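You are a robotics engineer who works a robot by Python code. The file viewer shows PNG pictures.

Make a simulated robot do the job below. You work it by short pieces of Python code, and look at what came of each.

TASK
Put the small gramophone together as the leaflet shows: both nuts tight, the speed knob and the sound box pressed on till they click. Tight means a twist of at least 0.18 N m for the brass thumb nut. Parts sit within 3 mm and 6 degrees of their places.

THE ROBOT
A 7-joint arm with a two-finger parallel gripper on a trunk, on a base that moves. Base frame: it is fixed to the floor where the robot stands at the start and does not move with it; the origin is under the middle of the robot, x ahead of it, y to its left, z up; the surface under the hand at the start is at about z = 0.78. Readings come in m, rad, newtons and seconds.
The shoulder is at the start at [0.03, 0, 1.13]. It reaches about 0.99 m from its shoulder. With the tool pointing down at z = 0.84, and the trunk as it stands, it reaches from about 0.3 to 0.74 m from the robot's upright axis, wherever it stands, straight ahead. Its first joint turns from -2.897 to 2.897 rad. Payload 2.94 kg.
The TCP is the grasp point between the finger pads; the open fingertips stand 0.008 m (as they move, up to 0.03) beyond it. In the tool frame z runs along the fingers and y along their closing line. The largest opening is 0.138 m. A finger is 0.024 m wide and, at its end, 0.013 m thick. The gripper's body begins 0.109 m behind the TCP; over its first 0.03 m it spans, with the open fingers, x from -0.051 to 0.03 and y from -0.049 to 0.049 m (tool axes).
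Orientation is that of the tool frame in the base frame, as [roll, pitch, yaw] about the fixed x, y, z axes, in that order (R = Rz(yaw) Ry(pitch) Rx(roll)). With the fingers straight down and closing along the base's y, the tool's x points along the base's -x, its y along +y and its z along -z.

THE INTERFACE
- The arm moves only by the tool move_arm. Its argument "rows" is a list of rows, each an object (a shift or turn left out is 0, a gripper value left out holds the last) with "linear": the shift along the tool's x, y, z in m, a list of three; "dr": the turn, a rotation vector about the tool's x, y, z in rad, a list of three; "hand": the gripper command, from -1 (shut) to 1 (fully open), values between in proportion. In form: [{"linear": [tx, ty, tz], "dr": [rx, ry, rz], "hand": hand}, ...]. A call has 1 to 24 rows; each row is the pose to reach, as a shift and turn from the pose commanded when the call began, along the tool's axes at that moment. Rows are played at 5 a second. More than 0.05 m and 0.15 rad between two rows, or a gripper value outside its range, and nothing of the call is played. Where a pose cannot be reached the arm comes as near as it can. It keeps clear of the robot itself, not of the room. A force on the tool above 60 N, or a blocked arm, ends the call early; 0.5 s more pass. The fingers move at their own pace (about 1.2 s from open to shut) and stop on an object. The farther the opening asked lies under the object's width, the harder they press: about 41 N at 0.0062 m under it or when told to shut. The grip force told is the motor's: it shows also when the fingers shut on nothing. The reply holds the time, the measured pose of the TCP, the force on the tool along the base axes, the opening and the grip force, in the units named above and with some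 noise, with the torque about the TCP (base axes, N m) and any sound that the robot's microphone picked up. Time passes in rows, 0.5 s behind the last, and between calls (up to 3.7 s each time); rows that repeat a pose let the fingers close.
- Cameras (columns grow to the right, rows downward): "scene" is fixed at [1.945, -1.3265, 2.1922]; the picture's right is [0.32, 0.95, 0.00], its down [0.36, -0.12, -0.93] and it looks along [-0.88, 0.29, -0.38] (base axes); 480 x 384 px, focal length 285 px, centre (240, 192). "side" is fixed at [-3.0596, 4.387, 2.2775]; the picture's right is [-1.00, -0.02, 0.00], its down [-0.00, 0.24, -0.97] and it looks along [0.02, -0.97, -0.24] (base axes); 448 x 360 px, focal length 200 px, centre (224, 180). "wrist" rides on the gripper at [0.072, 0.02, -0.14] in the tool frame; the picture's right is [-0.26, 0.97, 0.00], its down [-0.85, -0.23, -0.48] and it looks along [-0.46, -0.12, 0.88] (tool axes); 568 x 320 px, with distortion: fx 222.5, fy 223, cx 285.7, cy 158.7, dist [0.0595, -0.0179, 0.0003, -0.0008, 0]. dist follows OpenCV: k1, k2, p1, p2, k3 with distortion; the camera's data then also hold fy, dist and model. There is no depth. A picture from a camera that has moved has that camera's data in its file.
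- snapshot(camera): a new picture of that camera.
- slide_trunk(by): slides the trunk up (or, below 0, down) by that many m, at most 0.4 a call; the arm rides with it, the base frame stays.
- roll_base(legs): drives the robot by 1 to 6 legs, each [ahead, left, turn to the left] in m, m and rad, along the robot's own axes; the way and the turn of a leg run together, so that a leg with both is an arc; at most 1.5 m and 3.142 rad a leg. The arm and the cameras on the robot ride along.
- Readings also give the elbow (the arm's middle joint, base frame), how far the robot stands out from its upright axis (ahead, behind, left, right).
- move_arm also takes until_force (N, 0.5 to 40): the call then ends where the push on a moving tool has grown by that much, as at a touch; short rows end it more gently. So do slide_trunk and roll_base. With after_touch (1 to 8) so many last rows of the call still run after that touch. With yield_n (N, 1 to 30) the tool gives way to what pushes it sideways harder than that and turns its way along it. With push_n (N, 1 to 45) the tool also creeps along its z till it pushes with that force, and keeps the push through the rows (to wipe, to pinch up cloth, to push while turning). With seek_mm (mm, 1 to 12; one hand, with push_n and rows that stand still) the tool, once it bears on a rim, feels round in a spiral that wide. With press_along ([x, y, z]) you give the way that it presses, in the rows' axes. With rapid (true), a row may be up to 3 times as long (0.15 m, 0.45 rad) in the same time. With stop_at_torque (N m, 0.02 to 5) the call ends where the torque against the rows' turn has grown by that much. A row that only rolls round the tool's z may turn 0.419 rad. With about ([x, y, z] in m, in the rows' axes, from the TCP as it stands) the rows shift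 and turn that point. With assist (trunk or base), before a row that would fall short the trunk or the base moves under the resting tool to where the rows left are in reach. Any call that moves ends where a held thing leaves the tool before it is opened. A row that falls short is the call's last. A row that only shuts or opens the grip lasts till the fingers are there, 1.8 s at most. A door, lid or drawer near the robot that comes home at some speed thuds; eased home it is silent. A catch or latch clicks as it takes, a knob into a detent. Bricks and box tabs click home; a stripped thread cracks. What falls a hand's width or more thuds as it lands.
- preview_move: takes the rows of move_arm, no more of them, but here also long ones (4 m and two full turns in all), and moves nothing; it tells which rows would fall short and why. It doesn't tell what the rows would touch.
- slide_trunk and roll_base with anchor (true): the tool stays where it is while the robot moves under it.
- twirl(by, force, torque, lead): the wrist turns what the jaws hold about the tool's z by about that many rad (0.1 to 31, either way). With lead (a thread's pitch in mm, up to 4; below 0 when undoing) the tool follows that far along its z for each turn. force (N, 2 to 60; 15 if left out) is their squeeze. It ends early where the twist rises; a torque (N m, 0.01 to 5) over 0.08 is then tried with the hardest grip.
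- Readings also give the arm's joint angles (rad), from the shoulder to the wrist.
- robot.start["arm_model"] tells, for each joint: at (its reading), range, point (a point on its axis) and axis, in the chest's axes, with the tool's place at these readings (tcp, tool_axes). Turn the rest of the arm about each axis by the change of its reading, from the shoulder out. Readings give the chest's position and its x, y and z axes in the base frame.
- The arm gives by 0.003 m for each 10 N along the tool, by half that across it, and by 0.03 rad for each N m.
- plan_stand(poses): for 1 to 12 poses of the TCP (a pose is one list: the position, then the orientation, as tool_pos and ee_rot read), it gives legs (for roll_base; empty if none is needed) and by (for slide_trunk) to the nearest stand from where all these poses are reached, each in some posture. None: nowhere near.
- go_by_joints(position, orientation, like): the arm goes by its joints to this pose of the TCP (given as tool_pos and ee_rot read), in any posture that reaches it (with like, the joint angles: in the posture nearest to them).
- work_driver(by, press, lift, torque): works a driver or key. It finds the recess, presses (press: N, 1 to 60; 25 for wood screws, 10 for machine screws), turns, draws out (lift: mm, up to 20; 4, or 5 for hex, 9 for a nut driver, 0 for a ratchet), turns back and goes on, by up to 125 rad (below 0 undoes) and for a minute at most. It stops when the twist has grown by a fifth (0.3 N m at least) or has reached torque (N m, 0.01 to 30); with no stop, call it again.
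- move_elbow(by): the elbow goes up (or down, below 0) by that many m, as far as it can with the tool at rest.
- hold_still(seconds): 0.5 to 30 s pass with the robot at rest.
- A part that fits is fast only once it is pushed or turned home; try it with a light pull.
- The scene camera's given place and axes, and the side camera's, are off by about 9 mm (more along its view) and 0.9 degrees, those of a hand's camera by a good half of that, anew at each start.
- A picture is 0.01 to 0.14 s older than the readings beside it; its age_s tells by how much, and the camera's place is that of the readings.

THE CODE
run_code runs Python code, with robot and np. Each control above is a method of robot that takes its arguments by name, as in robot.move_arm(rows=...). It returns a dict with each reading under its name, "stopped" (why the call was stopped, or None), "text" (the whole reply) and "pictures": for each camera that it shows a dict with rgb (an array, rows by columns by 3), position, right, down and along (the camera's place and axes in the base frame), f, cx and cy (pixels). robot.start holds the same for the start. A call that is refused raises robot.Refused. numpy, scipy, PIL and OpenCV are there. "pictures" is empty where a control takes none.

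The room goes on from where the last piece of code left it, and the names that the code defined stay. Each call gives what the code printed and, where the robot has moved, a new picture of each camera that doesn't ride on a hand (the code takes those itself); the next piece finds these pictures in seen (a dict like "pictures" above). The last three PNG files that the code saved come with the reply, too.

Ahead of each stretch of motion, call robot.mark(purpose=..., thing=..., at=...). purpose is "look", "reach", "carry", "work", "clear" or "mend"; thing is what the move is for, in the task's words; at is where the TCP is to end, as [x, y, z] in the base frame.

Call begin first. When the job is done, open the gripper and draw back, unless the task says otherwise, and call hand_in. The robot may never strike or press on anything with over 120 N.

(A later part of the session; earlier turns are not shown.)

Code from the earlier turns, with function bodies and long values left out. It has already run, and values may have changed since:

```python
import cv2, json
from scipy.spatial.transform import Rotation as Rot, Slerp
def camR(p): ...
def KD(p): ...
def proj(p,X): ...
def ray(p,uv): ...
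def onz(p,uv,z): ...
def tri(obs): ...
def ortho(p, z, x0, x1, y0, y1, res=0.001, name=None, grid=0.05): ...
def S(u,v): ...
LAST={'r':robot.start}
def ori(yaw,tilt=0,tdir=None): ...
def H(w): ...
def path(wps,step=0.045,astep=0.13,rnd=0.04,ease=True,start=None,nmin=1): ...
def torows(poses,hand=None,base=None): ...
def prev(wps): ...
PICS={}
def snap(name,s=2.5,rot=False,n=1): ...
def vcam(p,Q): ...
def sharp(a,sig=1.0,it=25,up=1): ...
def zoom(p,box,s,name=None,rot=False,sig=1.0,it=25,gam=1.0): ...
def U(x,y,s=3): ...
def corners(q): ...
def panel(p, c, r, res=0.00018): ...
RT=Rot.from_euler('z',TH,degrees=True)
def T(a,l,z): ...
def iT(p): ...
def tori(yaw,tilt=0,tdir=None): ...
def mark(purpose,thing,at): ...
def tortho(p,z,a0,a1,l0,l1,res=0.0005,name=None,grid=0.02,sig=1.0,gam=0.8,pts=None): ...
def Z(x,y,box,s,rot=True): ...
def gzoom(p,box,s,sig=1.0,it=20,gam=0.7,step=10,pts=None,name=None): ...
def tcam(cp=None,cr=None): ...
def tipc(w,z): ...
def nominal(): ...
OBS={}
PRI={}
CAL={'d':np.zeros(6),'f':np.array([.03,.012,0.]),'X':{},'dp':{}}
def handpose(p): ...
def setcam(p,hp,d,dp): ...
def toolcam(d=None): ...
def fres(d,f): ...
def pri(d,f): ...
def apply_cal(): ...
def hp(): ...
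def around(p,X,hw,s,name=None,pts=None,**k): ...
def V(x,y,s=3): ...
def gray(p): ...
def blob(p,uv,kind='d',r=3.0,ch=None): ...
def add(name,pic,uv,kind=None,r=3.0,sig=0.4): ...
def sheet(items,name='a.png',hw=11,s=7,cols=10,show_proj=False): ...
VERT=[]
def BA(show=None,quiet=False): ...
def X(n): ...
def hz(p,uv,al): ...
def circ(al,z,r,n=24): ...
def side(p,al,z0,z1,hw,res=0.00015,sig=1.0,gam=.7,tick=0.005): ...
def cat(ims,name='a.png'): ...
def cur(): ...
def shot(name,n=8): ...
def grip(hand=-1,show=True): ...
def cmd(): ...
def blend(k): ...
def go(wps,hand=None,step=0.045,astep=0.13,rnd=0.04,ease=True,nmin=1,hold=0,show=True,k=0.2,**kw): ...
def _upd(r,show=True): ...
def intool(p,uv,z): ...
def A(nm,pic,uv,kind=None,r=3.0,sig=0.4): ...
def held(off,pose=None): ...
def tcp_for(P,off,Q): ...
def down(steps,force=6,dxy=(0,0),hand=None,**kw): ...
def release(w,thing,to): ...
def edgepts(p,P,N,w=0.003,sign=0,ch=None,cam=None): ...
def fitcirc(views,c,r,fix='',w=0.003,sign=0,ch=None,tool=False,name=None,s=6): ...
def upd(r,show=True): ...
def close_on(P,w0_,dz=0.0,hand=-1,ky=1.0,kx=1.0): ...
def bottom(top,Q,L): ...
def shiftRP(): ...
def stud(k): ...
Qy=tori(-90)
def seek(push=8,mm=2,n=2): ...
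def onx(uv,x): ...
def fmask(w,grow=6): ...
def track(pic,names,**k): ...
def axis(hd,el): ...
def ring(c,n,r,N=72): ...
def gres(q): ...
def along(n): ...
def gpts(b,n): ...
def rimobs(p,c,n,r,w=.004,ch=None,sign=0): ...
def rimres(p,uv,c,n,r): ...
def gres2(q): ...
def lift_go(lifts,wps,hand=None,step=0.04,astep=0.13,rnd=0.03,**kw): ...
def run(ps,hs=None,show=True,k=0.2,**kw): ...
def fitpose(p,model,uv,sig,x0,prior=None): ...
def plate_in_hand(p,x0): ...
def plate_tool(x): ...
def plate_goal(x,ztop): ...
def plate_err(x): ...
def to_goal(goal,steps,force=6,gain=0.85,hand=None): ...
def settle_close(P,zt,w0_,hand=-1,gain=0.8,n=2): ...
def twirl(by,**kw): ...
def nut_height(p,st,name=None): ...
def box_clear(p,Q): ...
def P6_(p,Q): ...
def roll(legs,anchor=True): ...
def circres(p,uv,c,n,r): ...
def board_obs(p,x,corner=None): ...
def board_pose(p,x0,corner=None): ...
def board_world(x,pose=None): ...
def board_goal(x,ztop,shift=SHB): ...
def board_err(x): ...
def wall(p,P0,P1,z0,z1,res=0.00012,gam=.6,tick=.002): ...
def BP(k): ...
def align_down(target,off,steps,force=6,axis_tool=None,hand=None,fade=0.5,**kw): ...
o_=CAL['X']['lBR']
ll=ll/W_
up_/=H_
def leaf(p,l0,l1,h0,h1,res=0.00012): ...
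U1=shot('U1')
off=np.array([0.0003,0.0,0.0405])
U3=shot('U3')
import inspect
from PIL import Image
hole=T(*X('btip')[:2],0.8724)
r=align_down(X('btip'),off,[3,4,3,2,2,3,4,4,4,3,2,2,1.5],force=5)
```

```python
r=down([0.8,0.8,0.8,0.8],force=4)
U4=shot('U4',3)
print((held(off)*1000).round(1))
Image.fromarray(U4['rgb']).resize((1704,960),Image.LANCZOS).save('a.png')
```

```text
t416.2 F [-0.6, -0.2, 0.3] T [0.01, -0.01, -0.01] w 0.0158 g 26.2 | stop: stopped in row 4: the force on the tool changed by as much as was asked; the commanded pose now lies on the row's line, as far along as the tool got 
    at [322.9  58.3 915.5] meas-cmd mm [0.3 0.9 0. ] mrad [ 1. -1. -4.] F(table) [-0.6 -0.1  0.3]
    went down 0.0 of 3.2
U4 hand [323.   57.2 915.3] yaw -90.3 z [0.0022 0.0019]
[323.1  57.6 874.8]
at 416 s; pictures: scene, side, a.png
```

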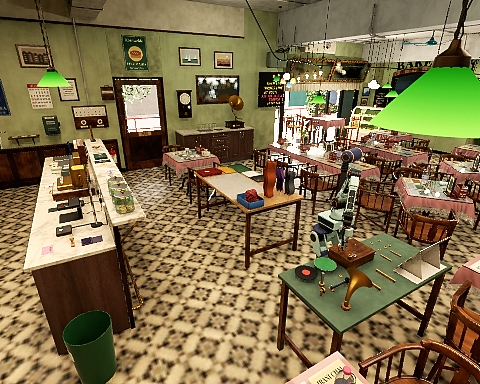

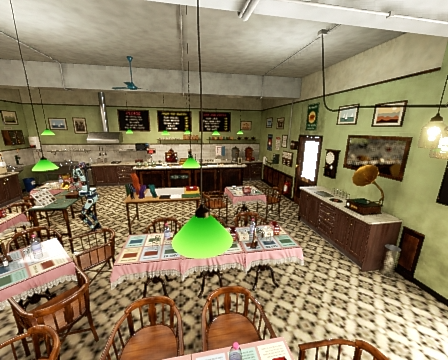

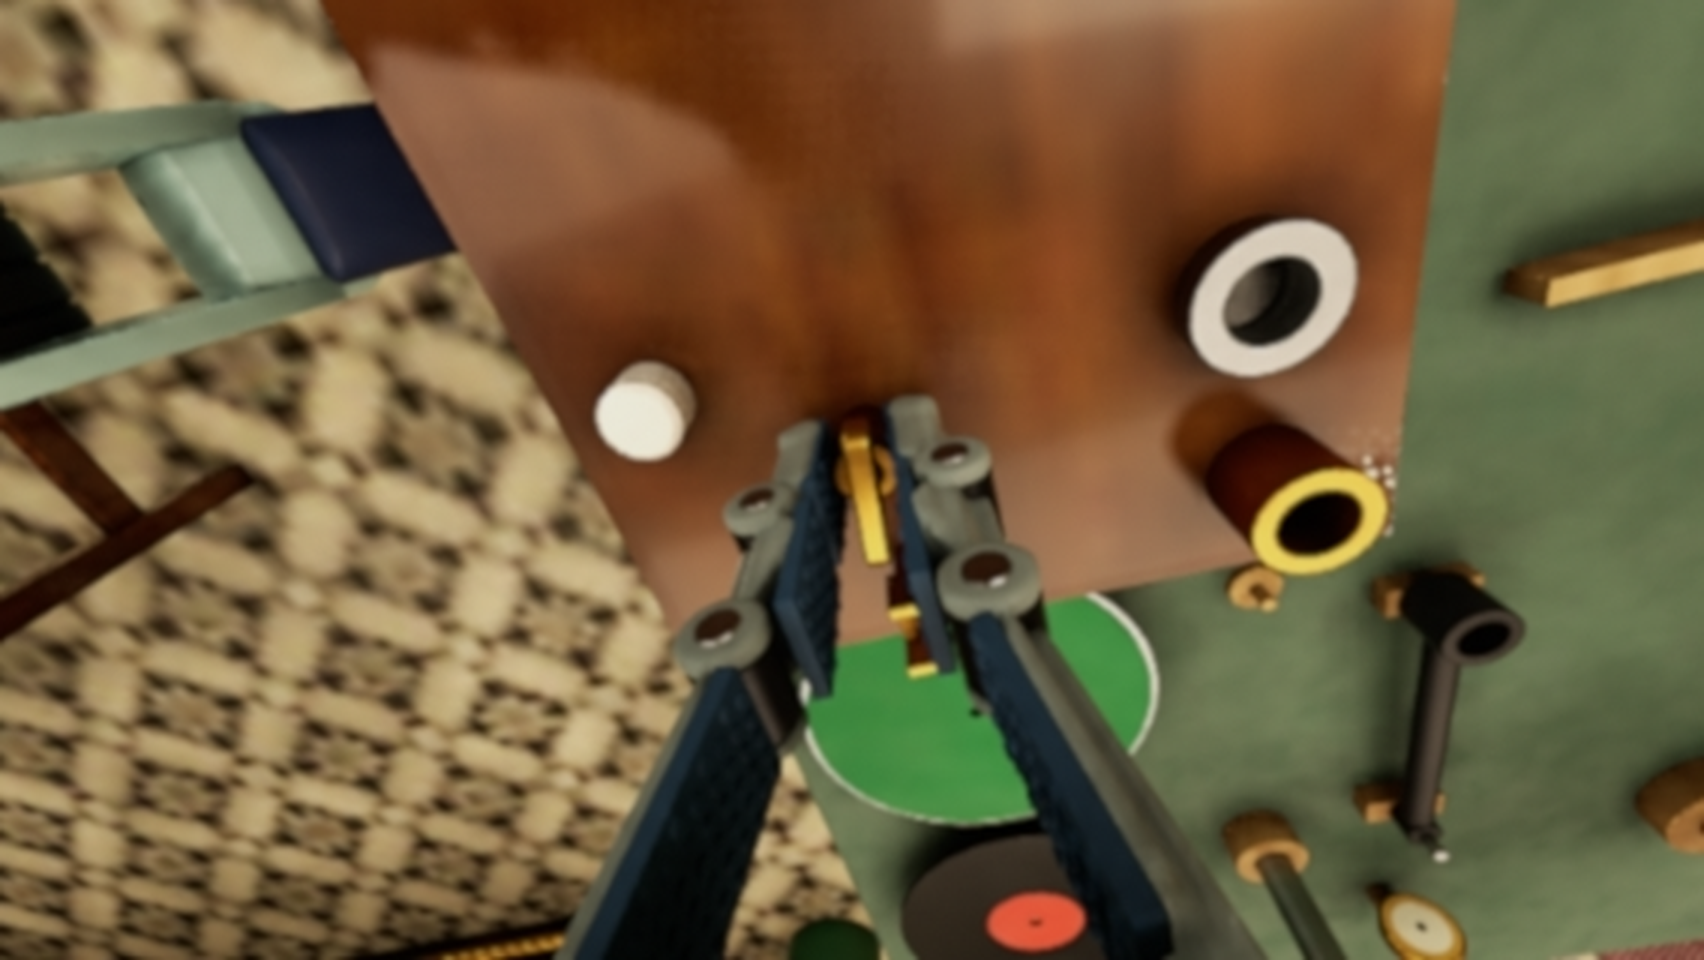

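```python
for k,p in PICS.items():
    print(k,(iT(p['position'])*1000).round(),iT(p['along']).round(2),end=' | ')
print()
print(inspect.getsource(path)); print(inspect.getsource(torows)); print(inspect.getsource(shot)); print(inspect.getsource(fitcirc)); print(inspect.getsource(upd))
print(robot.start['arm_model'])
```

```text
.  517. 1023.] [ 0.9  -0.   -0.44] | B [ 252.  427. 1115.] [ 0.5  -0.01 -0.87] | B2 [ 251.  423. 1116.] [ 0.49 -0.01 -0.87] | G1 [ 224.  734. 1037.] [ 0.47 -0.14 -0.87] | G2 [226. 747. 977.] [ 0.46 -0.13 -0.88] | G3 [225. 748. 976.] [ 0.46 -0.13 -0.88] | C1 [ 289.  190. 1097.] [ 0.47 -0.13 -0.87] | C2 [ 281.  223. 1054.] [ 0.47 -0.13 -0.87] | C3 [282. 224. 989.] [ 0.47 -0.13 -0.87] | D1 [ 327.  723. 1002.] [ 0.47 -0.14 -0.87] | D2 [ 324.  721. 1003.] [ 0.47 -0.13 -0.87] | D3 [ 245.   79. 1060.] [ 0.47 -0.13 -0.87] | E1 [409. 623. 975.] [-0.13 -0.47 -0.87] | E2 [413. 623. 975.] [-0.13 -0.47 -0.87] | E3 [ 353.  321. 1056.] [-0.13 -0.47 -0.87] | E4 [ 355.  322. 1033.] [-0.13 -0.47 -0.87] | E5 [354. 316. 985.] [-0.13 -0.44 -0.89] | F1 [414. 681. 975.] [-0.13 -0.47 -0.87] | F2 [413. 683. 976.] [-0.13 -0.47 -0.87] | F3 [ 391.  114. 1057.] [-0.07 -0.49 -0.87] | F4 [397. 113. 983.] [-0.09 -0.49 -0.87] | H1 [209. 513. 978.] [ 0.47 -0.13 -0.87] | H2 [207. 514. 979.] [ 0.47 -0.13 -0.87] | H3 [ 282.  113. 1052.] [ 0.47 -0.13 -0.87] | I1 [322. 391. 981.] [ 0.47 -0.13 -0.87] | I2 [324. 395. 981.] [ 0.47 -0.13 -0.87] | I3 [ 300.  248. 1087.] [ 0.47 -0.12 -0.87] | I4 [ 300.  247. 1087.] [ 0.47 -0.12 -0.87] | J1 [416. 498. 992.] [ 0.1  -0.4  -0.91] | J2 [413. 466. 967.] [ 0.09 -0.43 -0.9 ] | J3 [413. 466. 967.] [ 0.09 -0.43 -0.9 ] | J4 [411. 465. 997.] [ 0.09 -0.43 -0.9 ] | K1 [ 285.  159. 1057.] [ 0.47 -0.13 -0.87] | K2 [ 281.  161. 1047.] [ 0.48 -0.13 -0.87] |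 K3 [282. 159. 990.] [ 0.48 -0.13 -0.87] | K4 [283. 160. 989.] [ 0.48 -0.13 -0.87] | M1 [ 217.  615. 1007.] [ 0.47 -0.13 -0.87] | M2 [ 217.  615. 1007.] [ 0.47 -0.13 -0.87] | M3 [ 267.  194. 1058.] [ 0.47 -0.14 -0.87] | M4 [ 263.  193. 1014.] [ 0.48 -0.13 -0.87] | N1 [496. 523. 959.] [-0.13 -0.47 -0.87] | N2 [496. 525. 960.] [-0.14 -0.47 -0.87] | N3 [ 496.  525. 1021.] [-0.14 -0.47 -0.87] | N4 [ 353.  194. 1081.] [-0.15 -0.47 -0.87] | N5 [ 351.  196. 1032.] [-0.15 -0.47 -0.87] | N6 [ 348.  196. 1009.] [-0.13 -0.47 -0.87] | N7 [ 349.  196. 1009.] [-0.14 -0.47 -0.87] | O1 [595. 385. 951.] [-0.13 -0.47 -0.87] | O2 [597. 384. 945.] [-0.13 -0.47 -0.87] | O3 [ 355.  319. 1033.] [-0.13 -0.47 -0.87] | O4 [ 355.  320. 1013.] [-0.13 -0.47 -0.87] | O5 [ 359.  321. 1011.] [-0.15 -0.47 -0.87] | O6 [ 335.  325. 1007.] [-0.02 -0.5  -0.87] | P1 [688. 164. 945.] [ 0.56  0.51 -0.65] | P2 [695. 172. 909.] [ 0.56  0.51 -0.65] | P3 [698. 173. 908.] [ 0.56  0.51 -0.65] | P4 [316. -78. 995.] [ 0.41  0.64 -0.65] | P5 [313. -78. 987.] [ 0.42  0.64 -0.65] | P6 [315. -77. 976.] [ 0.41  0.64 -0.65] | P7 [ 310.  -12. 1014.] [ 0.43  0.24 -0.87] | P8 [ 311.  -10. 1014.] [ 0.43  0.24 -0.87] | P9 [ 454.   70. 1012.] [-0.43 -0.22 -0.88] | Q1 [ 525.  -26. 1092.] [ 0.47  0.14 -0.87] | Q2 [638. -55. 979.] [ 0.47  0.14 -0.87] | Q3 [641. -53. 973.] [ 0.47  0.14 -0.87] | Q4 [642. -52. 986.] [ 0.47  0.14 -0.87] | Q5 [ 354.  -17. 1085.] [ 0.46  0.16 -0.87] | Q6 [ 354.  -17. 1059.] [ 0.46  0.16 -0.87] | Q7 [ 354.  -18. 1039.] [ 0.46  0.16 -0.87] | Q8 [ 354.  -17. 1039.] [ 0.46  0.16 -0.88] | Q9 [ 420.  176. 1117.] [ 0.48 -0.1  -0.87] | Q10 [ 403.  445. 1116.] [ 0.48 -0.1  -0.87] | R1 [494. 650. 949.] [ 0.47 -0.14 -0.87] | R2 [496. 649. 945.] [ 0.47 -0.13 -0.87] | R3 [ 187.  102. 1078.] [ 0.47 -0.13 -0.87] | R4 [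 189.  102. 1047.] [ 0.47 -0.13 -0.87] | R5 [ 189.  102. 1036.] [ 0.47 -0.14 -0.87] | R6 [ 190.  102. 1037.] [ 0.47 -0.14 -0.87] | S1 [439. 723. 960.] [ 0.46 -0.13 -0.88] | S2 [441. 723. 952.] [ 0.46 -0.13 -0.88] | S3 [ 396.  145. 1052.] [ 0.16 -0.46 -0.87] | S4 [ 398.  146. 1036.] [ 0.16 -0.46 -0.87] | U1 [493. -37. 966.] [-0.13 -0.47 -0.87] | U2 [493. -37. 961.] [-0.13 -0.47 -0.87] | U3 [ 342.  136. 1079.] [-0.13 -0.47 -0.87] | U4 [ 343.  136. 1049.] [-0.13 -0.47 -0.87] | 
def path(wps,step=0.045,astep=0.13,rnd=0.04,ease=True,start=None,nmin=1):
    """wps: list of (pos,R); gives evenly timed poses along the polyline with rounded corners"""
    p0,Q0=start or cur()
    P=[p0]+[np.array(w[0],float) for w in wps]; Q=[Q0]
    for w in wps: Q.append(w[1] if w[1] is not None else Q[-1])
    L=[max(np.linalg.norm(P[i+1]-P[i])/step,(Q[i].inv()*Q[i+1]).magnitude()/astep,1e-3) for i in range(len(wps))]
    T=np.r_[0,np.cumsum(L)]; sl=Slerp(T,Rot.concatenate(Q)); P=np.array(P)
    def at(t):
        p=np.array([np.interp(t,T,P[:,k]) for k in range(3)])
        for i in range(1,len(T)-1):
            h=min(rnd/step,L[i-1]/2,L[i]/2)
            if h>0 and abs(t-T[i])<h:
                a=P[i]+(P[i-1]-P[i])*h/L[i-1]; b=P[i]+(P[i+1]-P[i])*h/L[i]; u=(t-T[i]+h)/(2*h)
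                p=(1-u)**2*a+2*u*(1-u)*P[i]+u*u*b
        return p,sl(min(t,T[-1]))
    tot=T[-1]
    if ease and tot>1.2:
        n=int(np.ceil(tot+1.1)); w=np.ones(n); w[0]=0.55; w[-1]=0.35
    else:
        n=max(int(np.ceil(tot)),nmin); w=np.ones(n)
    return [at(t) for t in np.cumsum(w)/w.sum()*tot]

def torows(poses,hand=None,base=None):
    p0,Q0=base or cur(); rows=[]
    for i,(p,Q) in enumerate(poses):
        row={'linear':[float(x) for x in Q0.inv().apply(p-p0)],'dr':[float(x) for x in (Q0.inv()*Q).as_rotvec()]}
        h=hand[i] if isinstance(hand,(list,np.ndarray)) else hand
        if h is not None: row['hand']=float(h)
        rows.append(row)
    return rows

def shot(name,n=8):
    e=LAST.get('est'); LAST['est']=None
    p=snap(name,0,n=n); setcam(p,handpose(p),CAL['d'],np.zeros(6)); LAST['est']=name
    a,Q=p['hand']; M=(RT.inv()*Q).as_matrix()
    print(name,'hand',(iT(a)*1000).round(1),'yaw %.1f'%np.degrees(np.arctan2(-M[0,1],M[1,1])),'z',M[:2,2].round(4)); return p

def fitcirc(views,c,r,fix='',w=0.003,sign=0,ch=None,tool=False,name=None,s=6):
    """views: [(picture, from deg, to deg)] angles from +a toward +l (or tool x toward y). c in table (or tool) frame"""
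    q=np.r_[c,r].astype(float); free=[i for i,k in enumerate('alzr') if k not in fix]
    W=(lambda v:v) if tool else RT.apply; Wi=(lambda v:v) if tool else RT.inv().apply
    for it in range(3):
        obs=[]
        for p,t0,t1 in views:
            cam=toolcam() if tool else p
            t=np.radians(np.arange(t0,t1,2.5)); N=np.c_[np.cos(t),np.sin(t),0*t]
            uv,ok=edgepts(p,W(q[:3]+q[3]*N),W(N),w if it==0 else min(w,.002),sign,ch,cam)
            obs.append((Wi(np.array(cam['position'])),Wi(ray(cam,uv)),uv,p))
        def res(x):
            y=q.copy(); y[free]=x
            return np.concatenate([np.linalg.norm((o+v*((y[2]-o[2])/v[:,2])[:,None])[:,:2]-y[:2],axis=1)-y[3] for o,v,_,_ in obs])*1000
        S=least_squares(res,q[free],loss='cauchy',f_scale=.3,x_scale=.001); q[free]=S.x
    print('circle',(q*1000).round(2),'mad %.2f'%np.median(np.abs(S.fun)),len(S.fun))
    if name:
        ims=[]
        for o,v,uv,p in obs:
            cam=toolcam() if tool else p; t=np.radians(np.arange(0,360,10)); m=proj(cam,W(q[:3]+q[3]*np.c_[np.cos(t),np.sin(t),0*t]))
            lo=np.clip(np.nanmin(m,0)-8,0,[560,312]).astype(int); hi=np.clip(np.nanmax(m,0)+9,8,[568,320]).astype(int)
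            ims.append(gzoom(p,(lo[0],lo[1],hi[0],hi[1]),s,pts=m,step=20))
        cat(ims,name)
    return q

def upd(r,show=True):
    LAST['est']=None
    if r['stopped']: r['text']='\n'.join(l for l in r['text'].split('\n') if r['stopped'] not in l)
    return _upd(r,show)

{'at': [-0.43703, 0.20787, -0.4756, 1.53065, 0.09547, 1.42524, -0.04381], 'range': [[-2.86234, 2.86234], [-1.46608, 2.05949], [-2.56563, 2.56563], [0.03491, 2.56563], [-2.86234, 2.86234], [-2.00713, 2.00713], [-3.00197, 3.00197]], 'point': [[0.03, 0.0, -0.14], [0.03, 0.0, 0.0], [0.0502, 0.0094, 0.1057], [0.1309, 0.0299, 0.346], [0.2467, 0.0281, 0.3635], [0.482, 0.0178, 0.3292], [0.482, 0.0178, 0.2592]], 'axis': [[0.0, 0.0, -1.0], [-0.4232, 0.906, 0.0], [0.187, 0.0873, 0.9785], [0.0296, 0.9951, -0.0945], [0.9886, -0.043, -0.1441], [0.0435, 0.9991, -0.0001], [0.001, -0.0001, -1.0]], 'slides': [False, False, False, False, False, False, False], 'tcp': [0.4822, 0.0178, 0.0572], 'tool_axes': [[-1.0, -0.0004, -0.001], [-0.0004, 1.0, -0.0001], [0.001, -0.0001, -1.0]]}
at 416 s; pictures: none, as the robot has not moved
```

```python
print(track('U4',['tt'],show=False) if False else '')
print(add('sock','U4',(440,173.5),None,sig=1.5))
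i1=around(U4,X('tt'),(75,55),6,None,pts=[X('tt')])
i2=around(U4,X('sock'),(30,30),8,None,pts=[X('sock')])
i3=around(U4,X('rec'),(50,30),8,None,pts=[X('rec')])
cat([i1,i2],'a.png'); Image.fromarray(i3).save('b.png')
print(list(PICS)[:8])
for k in list(PICS)[:4]: print(k,(iT(PICS[k]['position'])*1000).round(),iT(PICS[k]['along']).round(2))
```

```text
[440.  173.5]
['w0', 'L1', 'L2', 'B', 'B2', 'G1', 'G2', 'G3']
w0 [ 402.  -43. 1320.] [ 0.43 -0.22 -0.87]
L1 [ 468.  519. 1076.] [ 0.86 -0.01 -0.5 ]
L2 [ 521.  517. 1023.] [ 0.9  -0.   -0.44]
B [ 252.  427. 1115.] [ 0.5  -0.01 -0.87]
at 416 s; pictures: a.png, b.png
```

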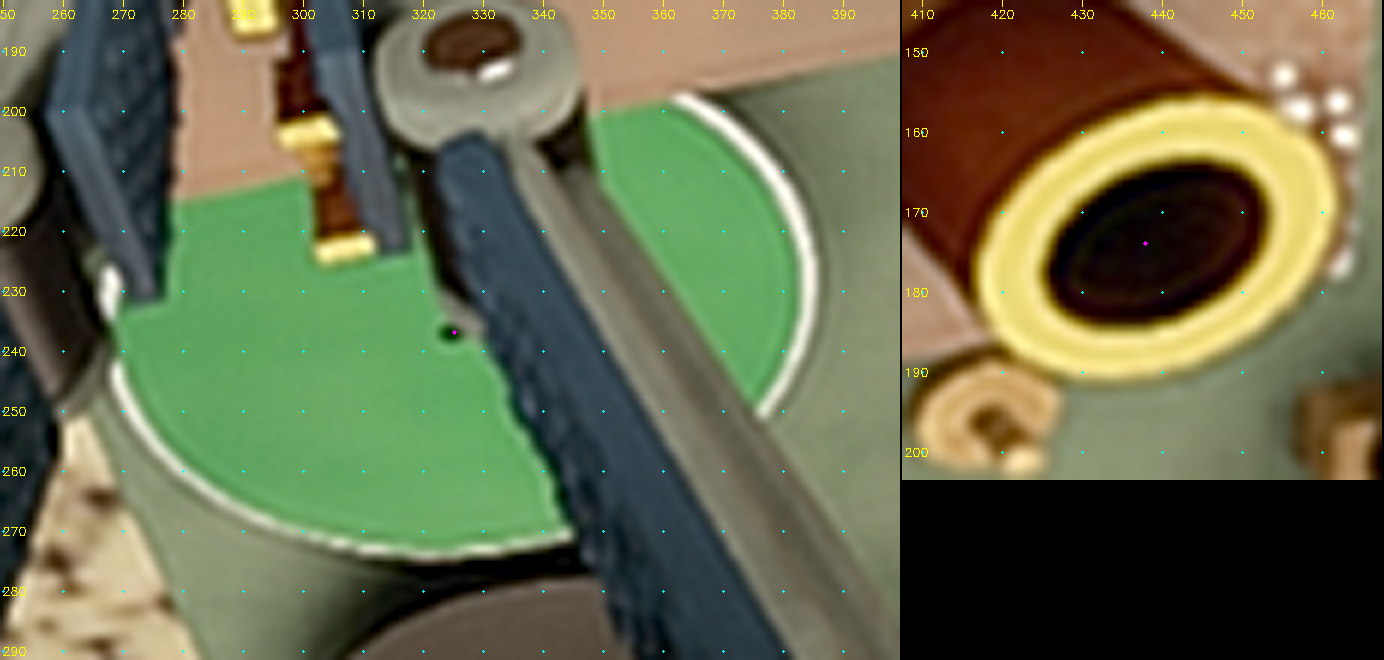

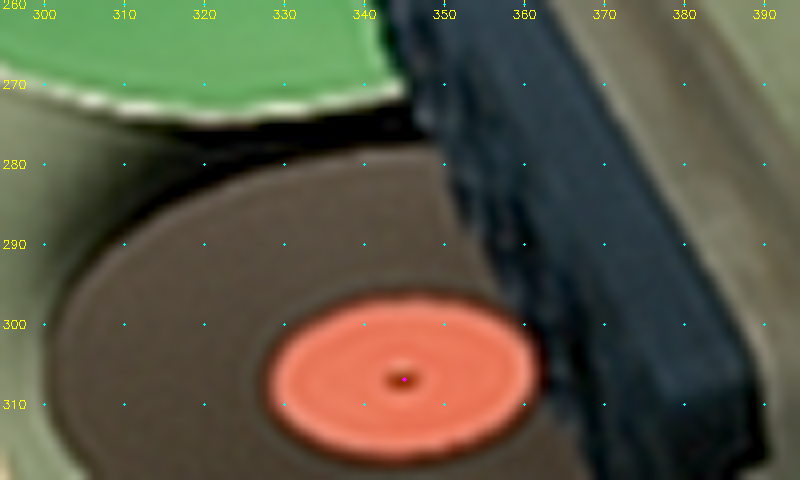

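```python
add('sock','U4',(439.3,174.0),None,sig=0.6); add('tt','U4',(324.6,236.8),None,sig=0.5); add('rec','U4',(344.6,307.0),None,sig=0.5)
BA(show=['sock','tt','rec'])
print((held(off)*1000).round(1))
print(iT(o_),iT(up_),iT(ll))
im=leaf(PICS['L2'],-0.23,0.23,0.0,0.31,res=0.0003); Image.fromarray(im).save('a.png'); print(im.shape)
```

```text
cal [  6.42   1.65   7.32   7.26 -12.02   4.35  28.46  11.82   0.81] sd [0.2 0.2 0.4 0.6 0.7 0.6 0.7 0.2 0.2] rms 0.41
sock      [430.8  12.2 900.2] sd [0.4 0.4 0.7] Q8:0.6 Q9:0.3 R3:0.2 S3:0.8 U3:0.2 U4:0.6
tt        [ 328.  -136.   810.5] sd [0.3 0.5 0.6] C1:0.3 w0:0.2 D3:0.1 E3:0.0 H3:0.1 K1:0.1 K2:0.2 M3:0.1 N4:0.1 R3:0.3 R4:0.2 S3:0.1 U1:0.1 U4:0.6
rec       [ 327.9 -336.   804.1] sd [0.7 1.8 1.3] F3:0.5 w0:0.1 D3:0.1 N4:0.1 R3:0.3 S3:0.2 U3:0.6 U4:0.3
[323.   57.3 874.4]
[0.623  0.3041 0.7834] [0.4924 0.0007 0.8704] [-0.0015  1.      0.    ]
(1034, 1534, 3)
at 416 s; pictures: a.png
```

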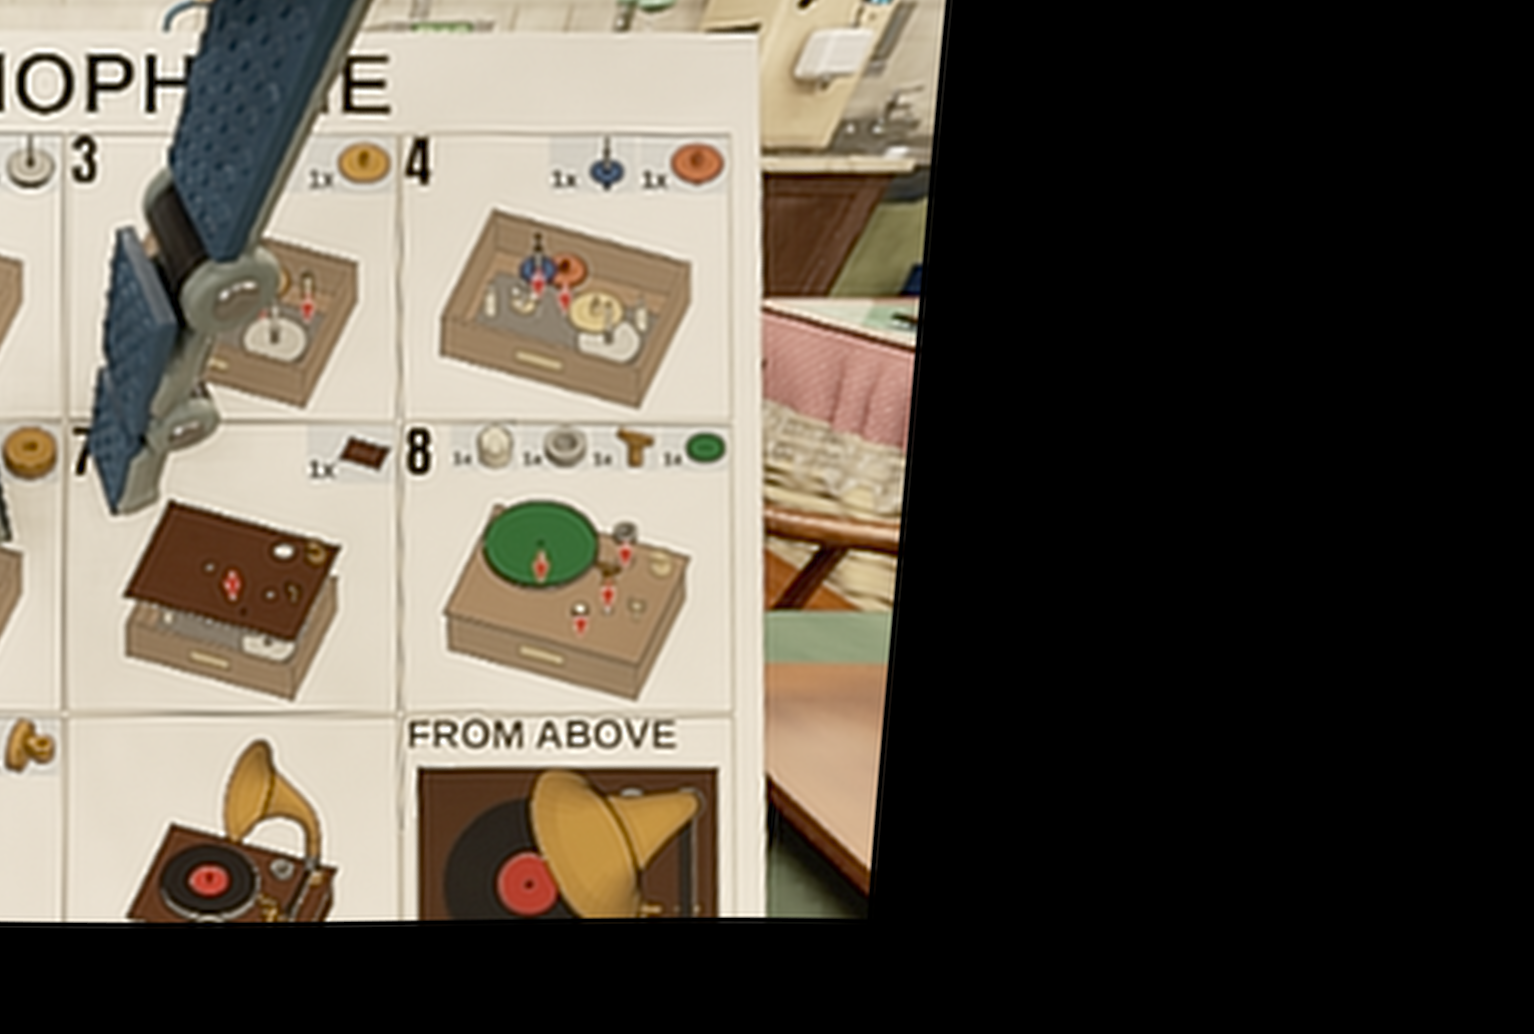

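```python
ims=[]
for k in ['L1','Q10','R1','S1']:
    im=leaf(PICS[k],0.0,0.422,0.0,0.10,res=0.00025); ims.append(im)
Image.fromarray(np.vstack(ims[:2])).save('a.png');Image.fromarray(np.vstack(ims[2:])).save('b.png')
```

```text
at 416 s; pictures: a.png, b.png
```

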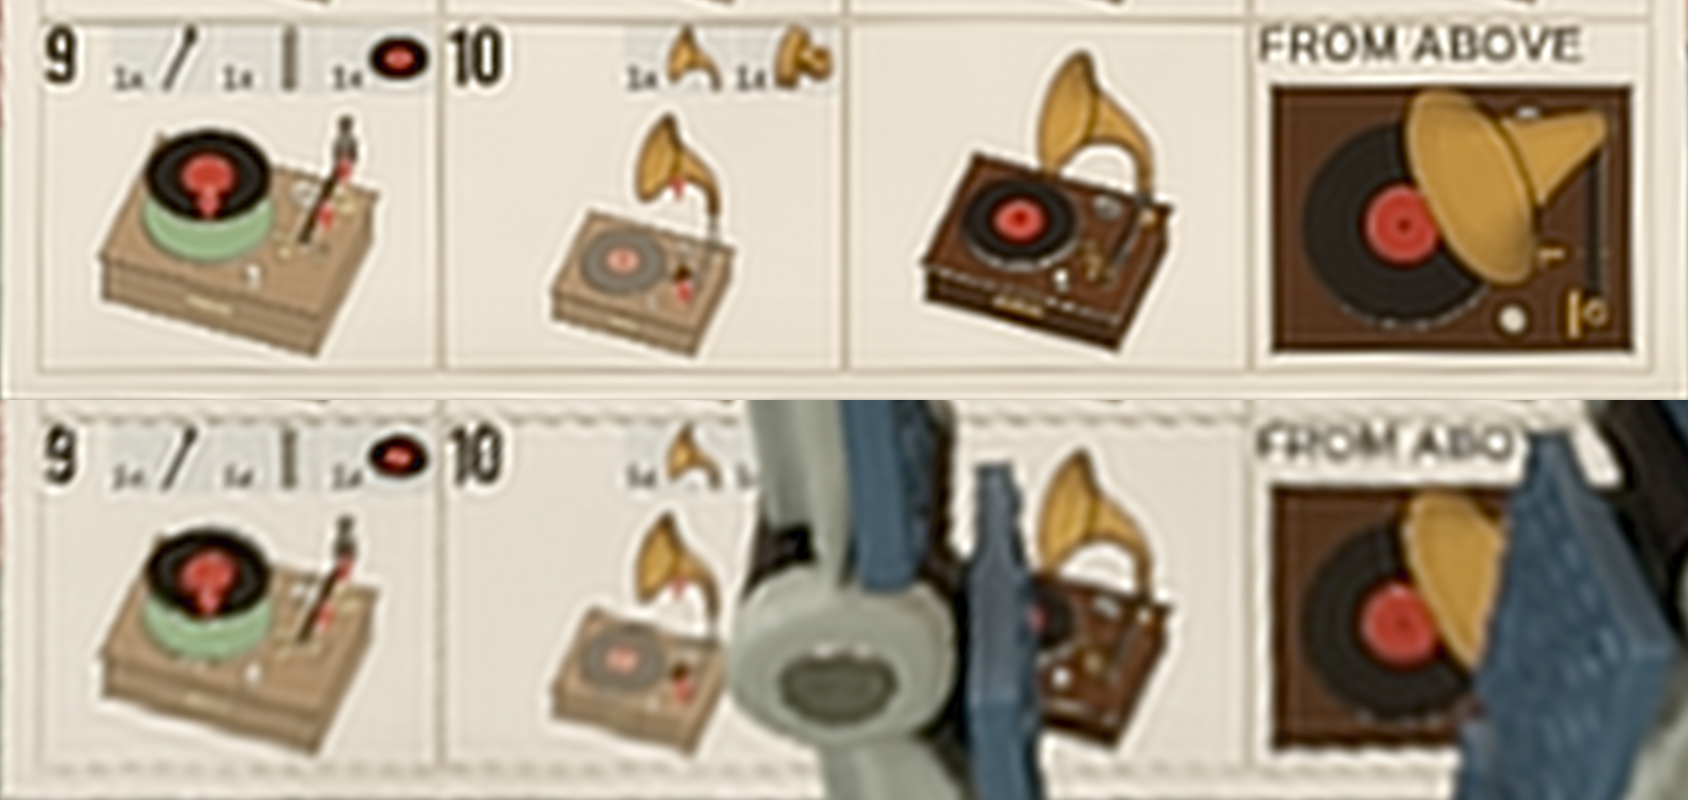

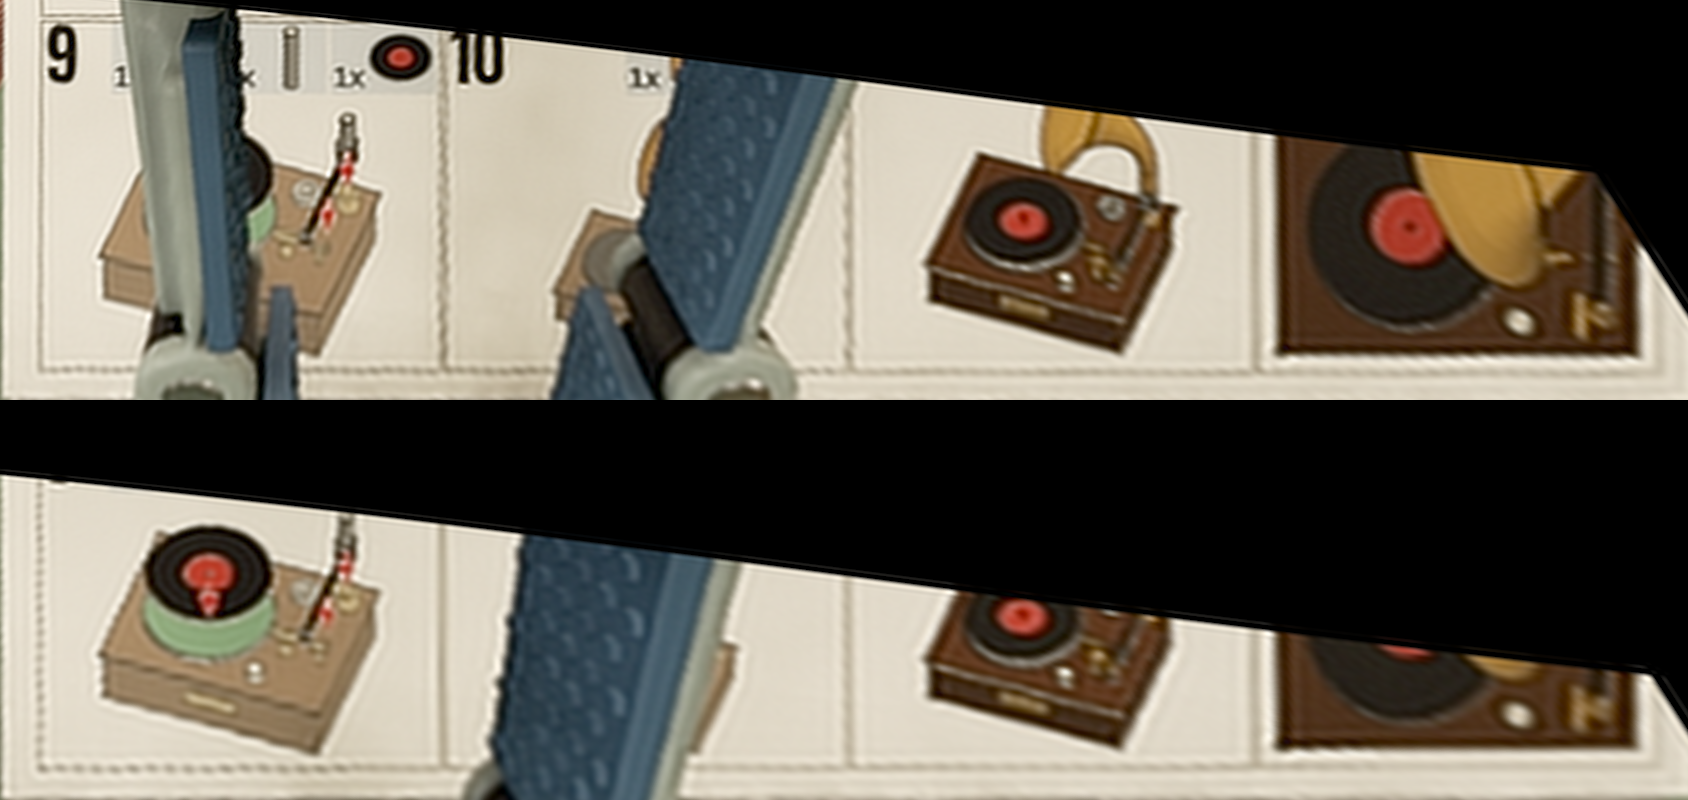

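```python
ims=[]
for k in ['U1','H3','R4','w0']:
    p=PICS[k]; ims.append(around(p,X('tt'),(110,90) if k in('U1',) else (80,80),4 if k=='U1' else 4,None))
cat(ims[:2],'a.png'); cat(ims[2:],'b.png')
```

```text
at 416 s; pictures: a.png, b.png
```

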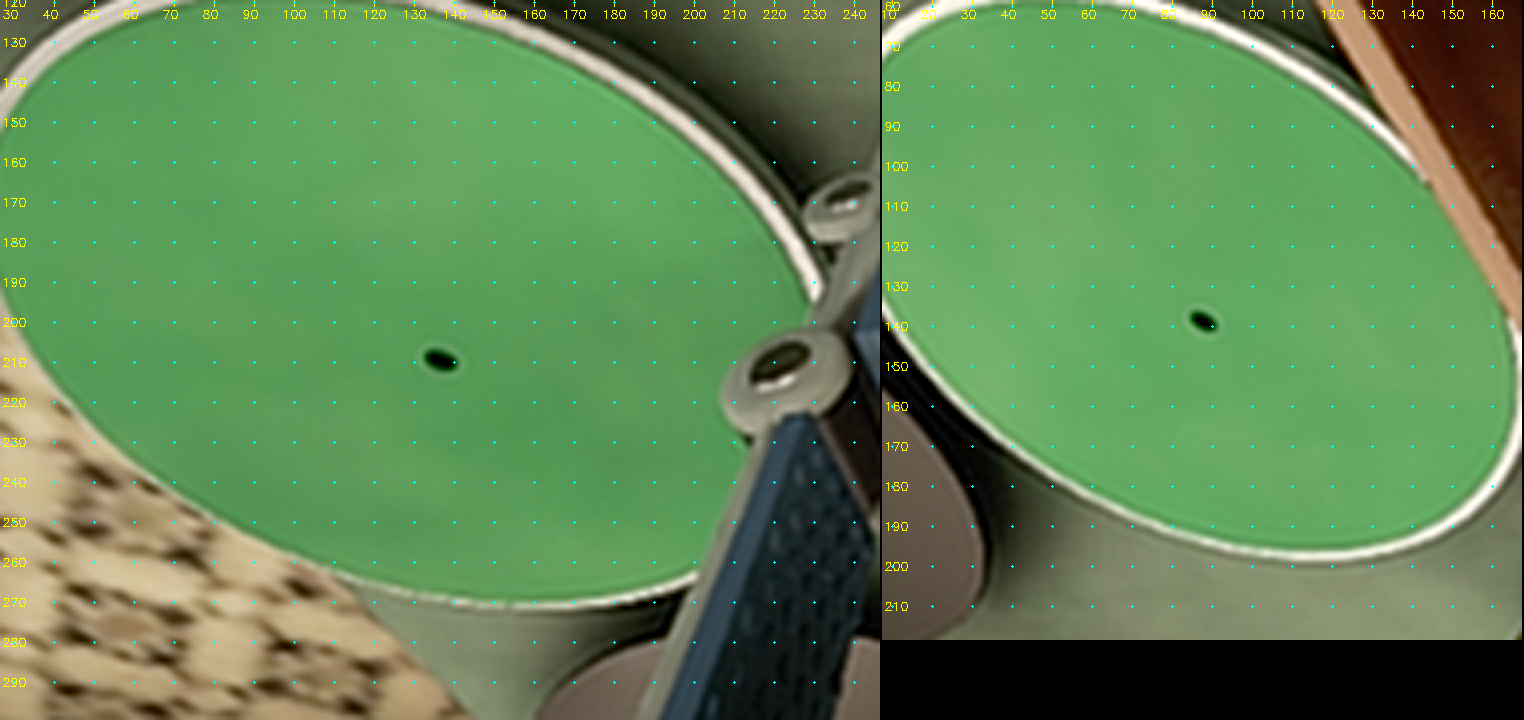

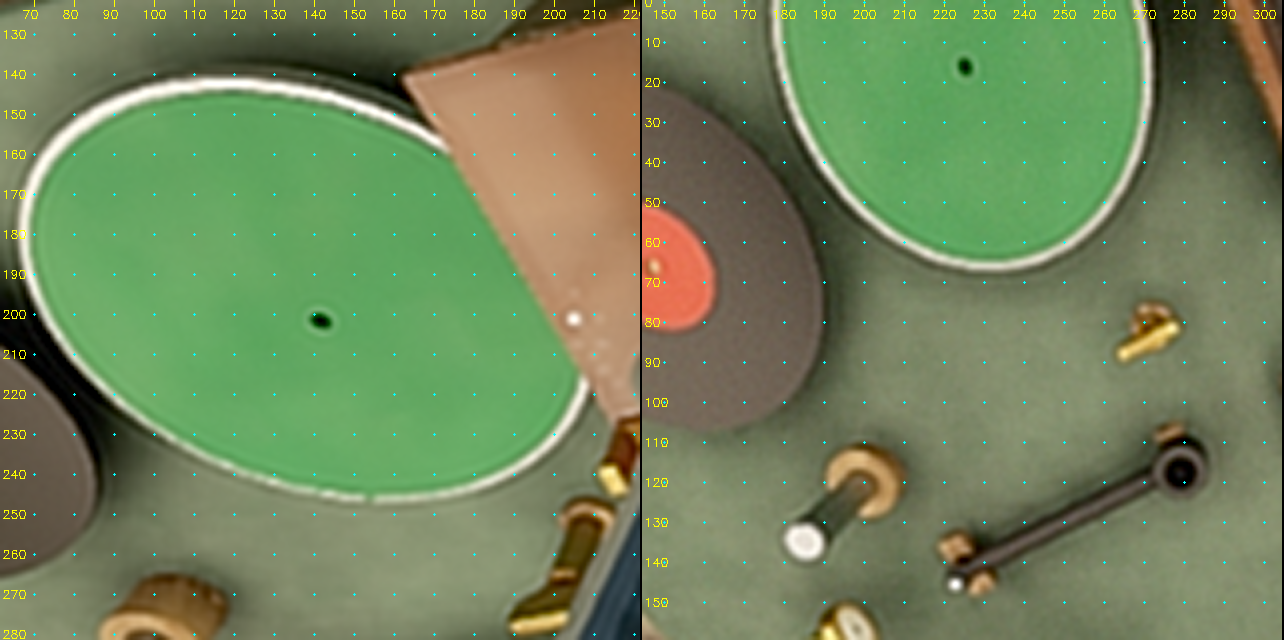

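```python
G_=(-0.5,1,-0.5)
qf=fitcirc([(U1,-60,90),(U1,170,290),(PICS['H3'],-170,40),(PICS['R4'],120,330),(PICS['w0'],-70,70)],X('tt'),0.086,w=0.004,sign=-1,ch=G_,name='a.png',s=2)
im1=side(U1,(0.328+0.09*np.cos(0.54),-0.136+0.09*np.sin(0.54)),0.785,0.825,0.02,res=0.0001)
im2=side(PICS['R4'],(0.328+0.09*np.cos(2.1),-0.136+0.09*np.sin(2.1)),0.785,0.825,0.02,res=0.0001)
cat([im1,im2],'b.png')
```

```text
circle [ 328.06 -135.66  810.66   84.17] mad 0.43 298
at 416 s; pictures: a.png, b.png
```

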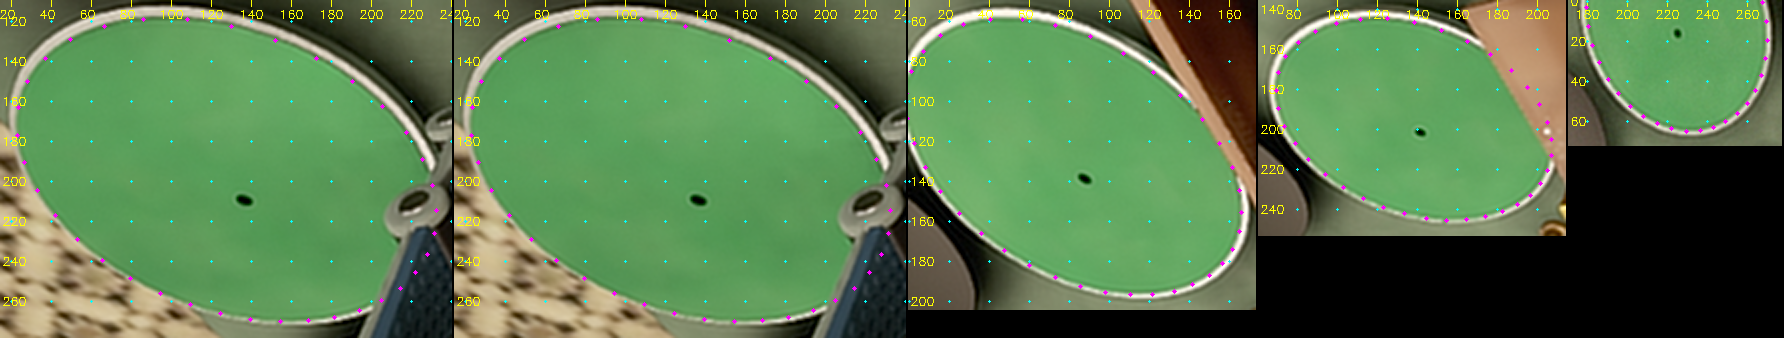

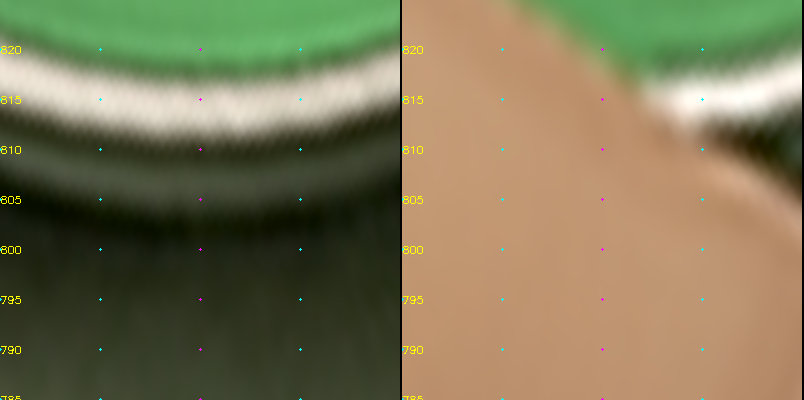

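```python
Qh=RT*Rot.from_matrix(np.array([[0,1,0],[0,0,1],[1,0,0.]]).T)
print(iT(Qh.apply([1,0,0])).round(2),iT(Qh.apply([0,1,0])).round(2),iT(Qh.apply([0,0,1])).round(2))
sc=seen['scene']
for uv in [(247,268),(299,246),(199,219),(278,340),(90,380),(132,325)]:
    print(uv,(iT(onz(sc,uv,0.0))*1000).round())
def prev(ps,base):
    b=np.array([-0.0583,0.2873,0]); s=T(base[0],base[1],0)-b
    r=robot.preview_move(rows=torows([(p-s,Q) for p,Q in ps])); return r['text']
for base in [(-0.30,-0.08),(-0.36,-0.08),(-0.42,-0.08)]:
    ps=[(T(0.323+base[0],0.057-0.293+base[1],1.0),Qy),(T(0.12,-0.136,0.86),Qh),(T(0.16,-0.136,0.807),Qh),(T(0.235,-0.136,0.807),Qh),(T(0.235,-0.136,0.94),Qh),(T(0.255,0.174,0.94),Qh),(T(0.255,0.174,0.89),Qh),(T(0.18,0.174,0.89),Qh),(T(0.16,-0.336,0.803),Qh),(T(0.235,-0.336,0.803),Qh),(T(0.235,-0.336,0.93),Qh),(T(0.255,0.174,0.92),Qh)]
    print(base,prev(ps,base)[:900])
```

```text
[-0.  1.  0.] [0. 0. 1.] [ 1.  0. -0.]
(247, 268) [-827. -159.    0.]
(299, 246) [-884.  723.    0.]
(199, 219) [-2335.  -170.     0.]
(278, 340) [ 196. -457.    0.]
(90, 380) [ -246. -1944.     0.]
(132, 325) [ -633. -1557.     0.]
(-0.3, -0.08) would fall short: row 2, 3, 4, 5, 6, 7, 8, 9 (row 2: joint 4 at its end (1 is at the shoulder); short by 0.166 m and 1.047 rad; another posture of the arm reaches the last pose; with assist the robot looks for a place from which the rows are in reach)
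(-0.36, -0.08) would fall short: row 2, 3, 4, 5, 6, 7, 8, 9 (row 2: joint 4 at its end (1 is at the shoulder); short by 0.176 m and 0.995 rad; another posture of the arm reaches the last pose; with assist the robot looks for a place from which the rows are in reach)
(-0.42, -0.08) would fall short: row 2, 3 (row 2: joint 4 at its end (1 is at the shoulder); short by 0.178 m and 0.89 rad; another posture of the arm reaches the last pose; with assist the robot looks for a place from which the rows are in reach)
at 416 s; pictures: scene, side
```

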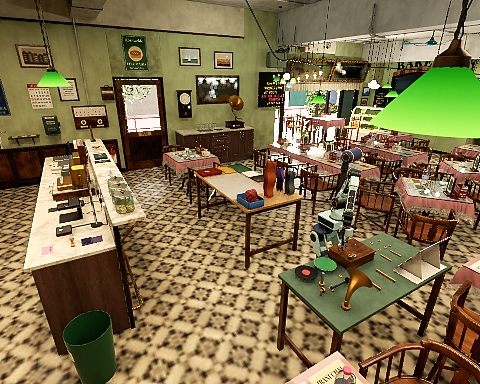

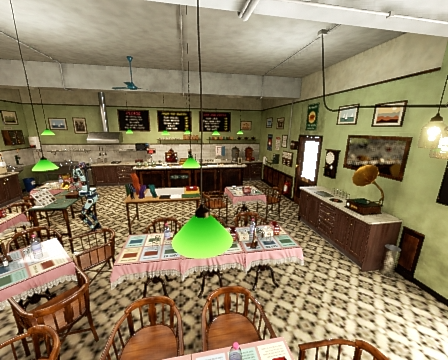

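```python
for uv in [(247,210),(302,197),(196,170)]:
    print(uv,[(iT(onz(sc,uv,z))*1000).round() for z in(0.72,0.76)])
AM=robot.start['arm_model']; AQ=np.array(AM['at']); AR=np.array(AM['range']); AP=np.array(AM['point']); AX=np.array(AM['axis']); AX/=np.linalg.norm(AX,axis=1)[:,None]
def rodr(k,t):
    K=np.array([[0,-k[2],k[1]],[k[2],0,-k[0]],[-k[1],k[0],0]]); return np.eye(3)+np.sin(t)*K+(1-np.cos(t))*K@K
def FK(q,full=False):
    R=np.eye(3); t=np.zeros(3); pts=[]; axs=[]
    for i in range(7):
        pts.append(R@AP[i]+t); axs.append(R@AX[i])
        Ri=rodr(AX[i],q[i]-AQ[i]); t=t+R@(AP[i]-Ri@AP[i]); R=R@Ri
    p=R@np.array(AM['tcp'])+t; M=R@np.array(AM['tool_axes']).T
    return (p,M,np.array(pts),np.array(axs)) if full else (p,M)
rr=LAST['r'] if 'r' in LAST else None
print(LAST.keys()); print(r['joint angles'],r['chest position'],r['elbow'] if 'elbow' in r else [k for k in r.keys()])
p,M,pts,axs=FK(np.array(r['joint angles']),True); Rc=np.array(r['chest axes']).T
print(Rc@p+r['chest position'],cur()[0]); print(pts.round(3))
print(FK(np.zeros(7),True))
```

```text
(247, 210) [array([-958.,  -87.,  720.]), array([-888., -131.,  760.])]
(302, 197) [array([-931.,  742.,  720.]), array([-861.,  676.,  760.])]
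(196, 170) [array([-2716.,   -25.,   720.]), array([-2598.,   -70.,   760.])]
dict_keys(['r', 'est'])
[0.293, 0.367, -0.447, 2.208, 0.274, 0.618, 0.646] [-0.0583, 0.2862, 1.1282] [0.1294, 0.266, 1.4533]
[0.3048 0.1192 0.9148] [0.305  0.1202 0.9149]
[[ 0.03   0.    -0.14 ]
 [ 0.03   0.     0.   ]
 [ 0.067 -0.011  0.101]
 [ 0.177 -0.06   0.325]
 [ 0.239 -0.128  0.253]
 [ 0.32  -0.239  0.059]
 [ 0.32  -0.239 -0.011]]
(array([0.0301, 0.    , 0.9821]), array([[ 1.    ,  0.    , -0.    ],
       [-0.    ,  1.    ,  0.0001],
       [ 0.    , -0.0001,  1.    ]]), array([[ 0.03  ,  0.    , -0.14  ],
       [ 0.03  ,  0.    ,  0.    ],
       [ 0.03  , -0.    ,  0.108 ],
       [ 0.0642,  0.0001,  0.36  ],
       [ 0.03  ,  0.    ,  0.4721],
       [ 0.03  , -0.    ,  0.7101],
       [ 0.0301,  0.    ,  0.7801]]), array([[ 0.    ,  0.    , -1.    ],
       [ 0.    ,  1.    ,  0.    ],
       [-0.    , -0.    ,  1.    ],
       [-0.    ,  1.    , -0.    ],
       [ 0.    ,  0.0001,  1.    ],
       [-0.0001,  1.    , -0.    ],
       [-0.    ,  0.0001,  1.    ]]))
at 416 s; pictures: none, as the robot has not moved
```

```python
sc=seen['scene']
big=np.array(Image.fromarray(sc['rgb'][160:384,180:480]).resize((1500,1120),Image.LANCZOS))
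known={'cFR':(0.222,-0.515,0.778),'cBR':(0.858,-0.515,0.778),'rec':X('rec'),'tt':X('tt'),'bNR':X('bNR'),'bFR':X('bFR'),'bFL':X('bFL'),'lBR':X('lBR'),'lBL':X('lBL')}
for n,P in known.items():
    u=proj(sc,T(*P)); print(n,u.round(1)); cv2.circle(big,(int((u[0]-180+.5)*5),int((u[1]-160+.5)*5)),3,(255,0,255),-1)
for u in range(180,480,20):
    for v in range(160,384,20): cv2.circle(big,(int((u-180+.5)*5),int((v-160+.5)*5)),1,(0,255,255),-1)
Image.fromarray(big).save('a.png')
```

```text
cFR [279.1 272.5]
cBR [344.1 331.3]
rec [306.2 269.9]
tt [325.2 261.4]
bNR [328.1 245.6]
bFR [350.2 259.8]
bFL [375.9 248.5]
lBR [392.4 266.9]
lBL [422.4 251.9]
at 416 s; pictures: a.png
```

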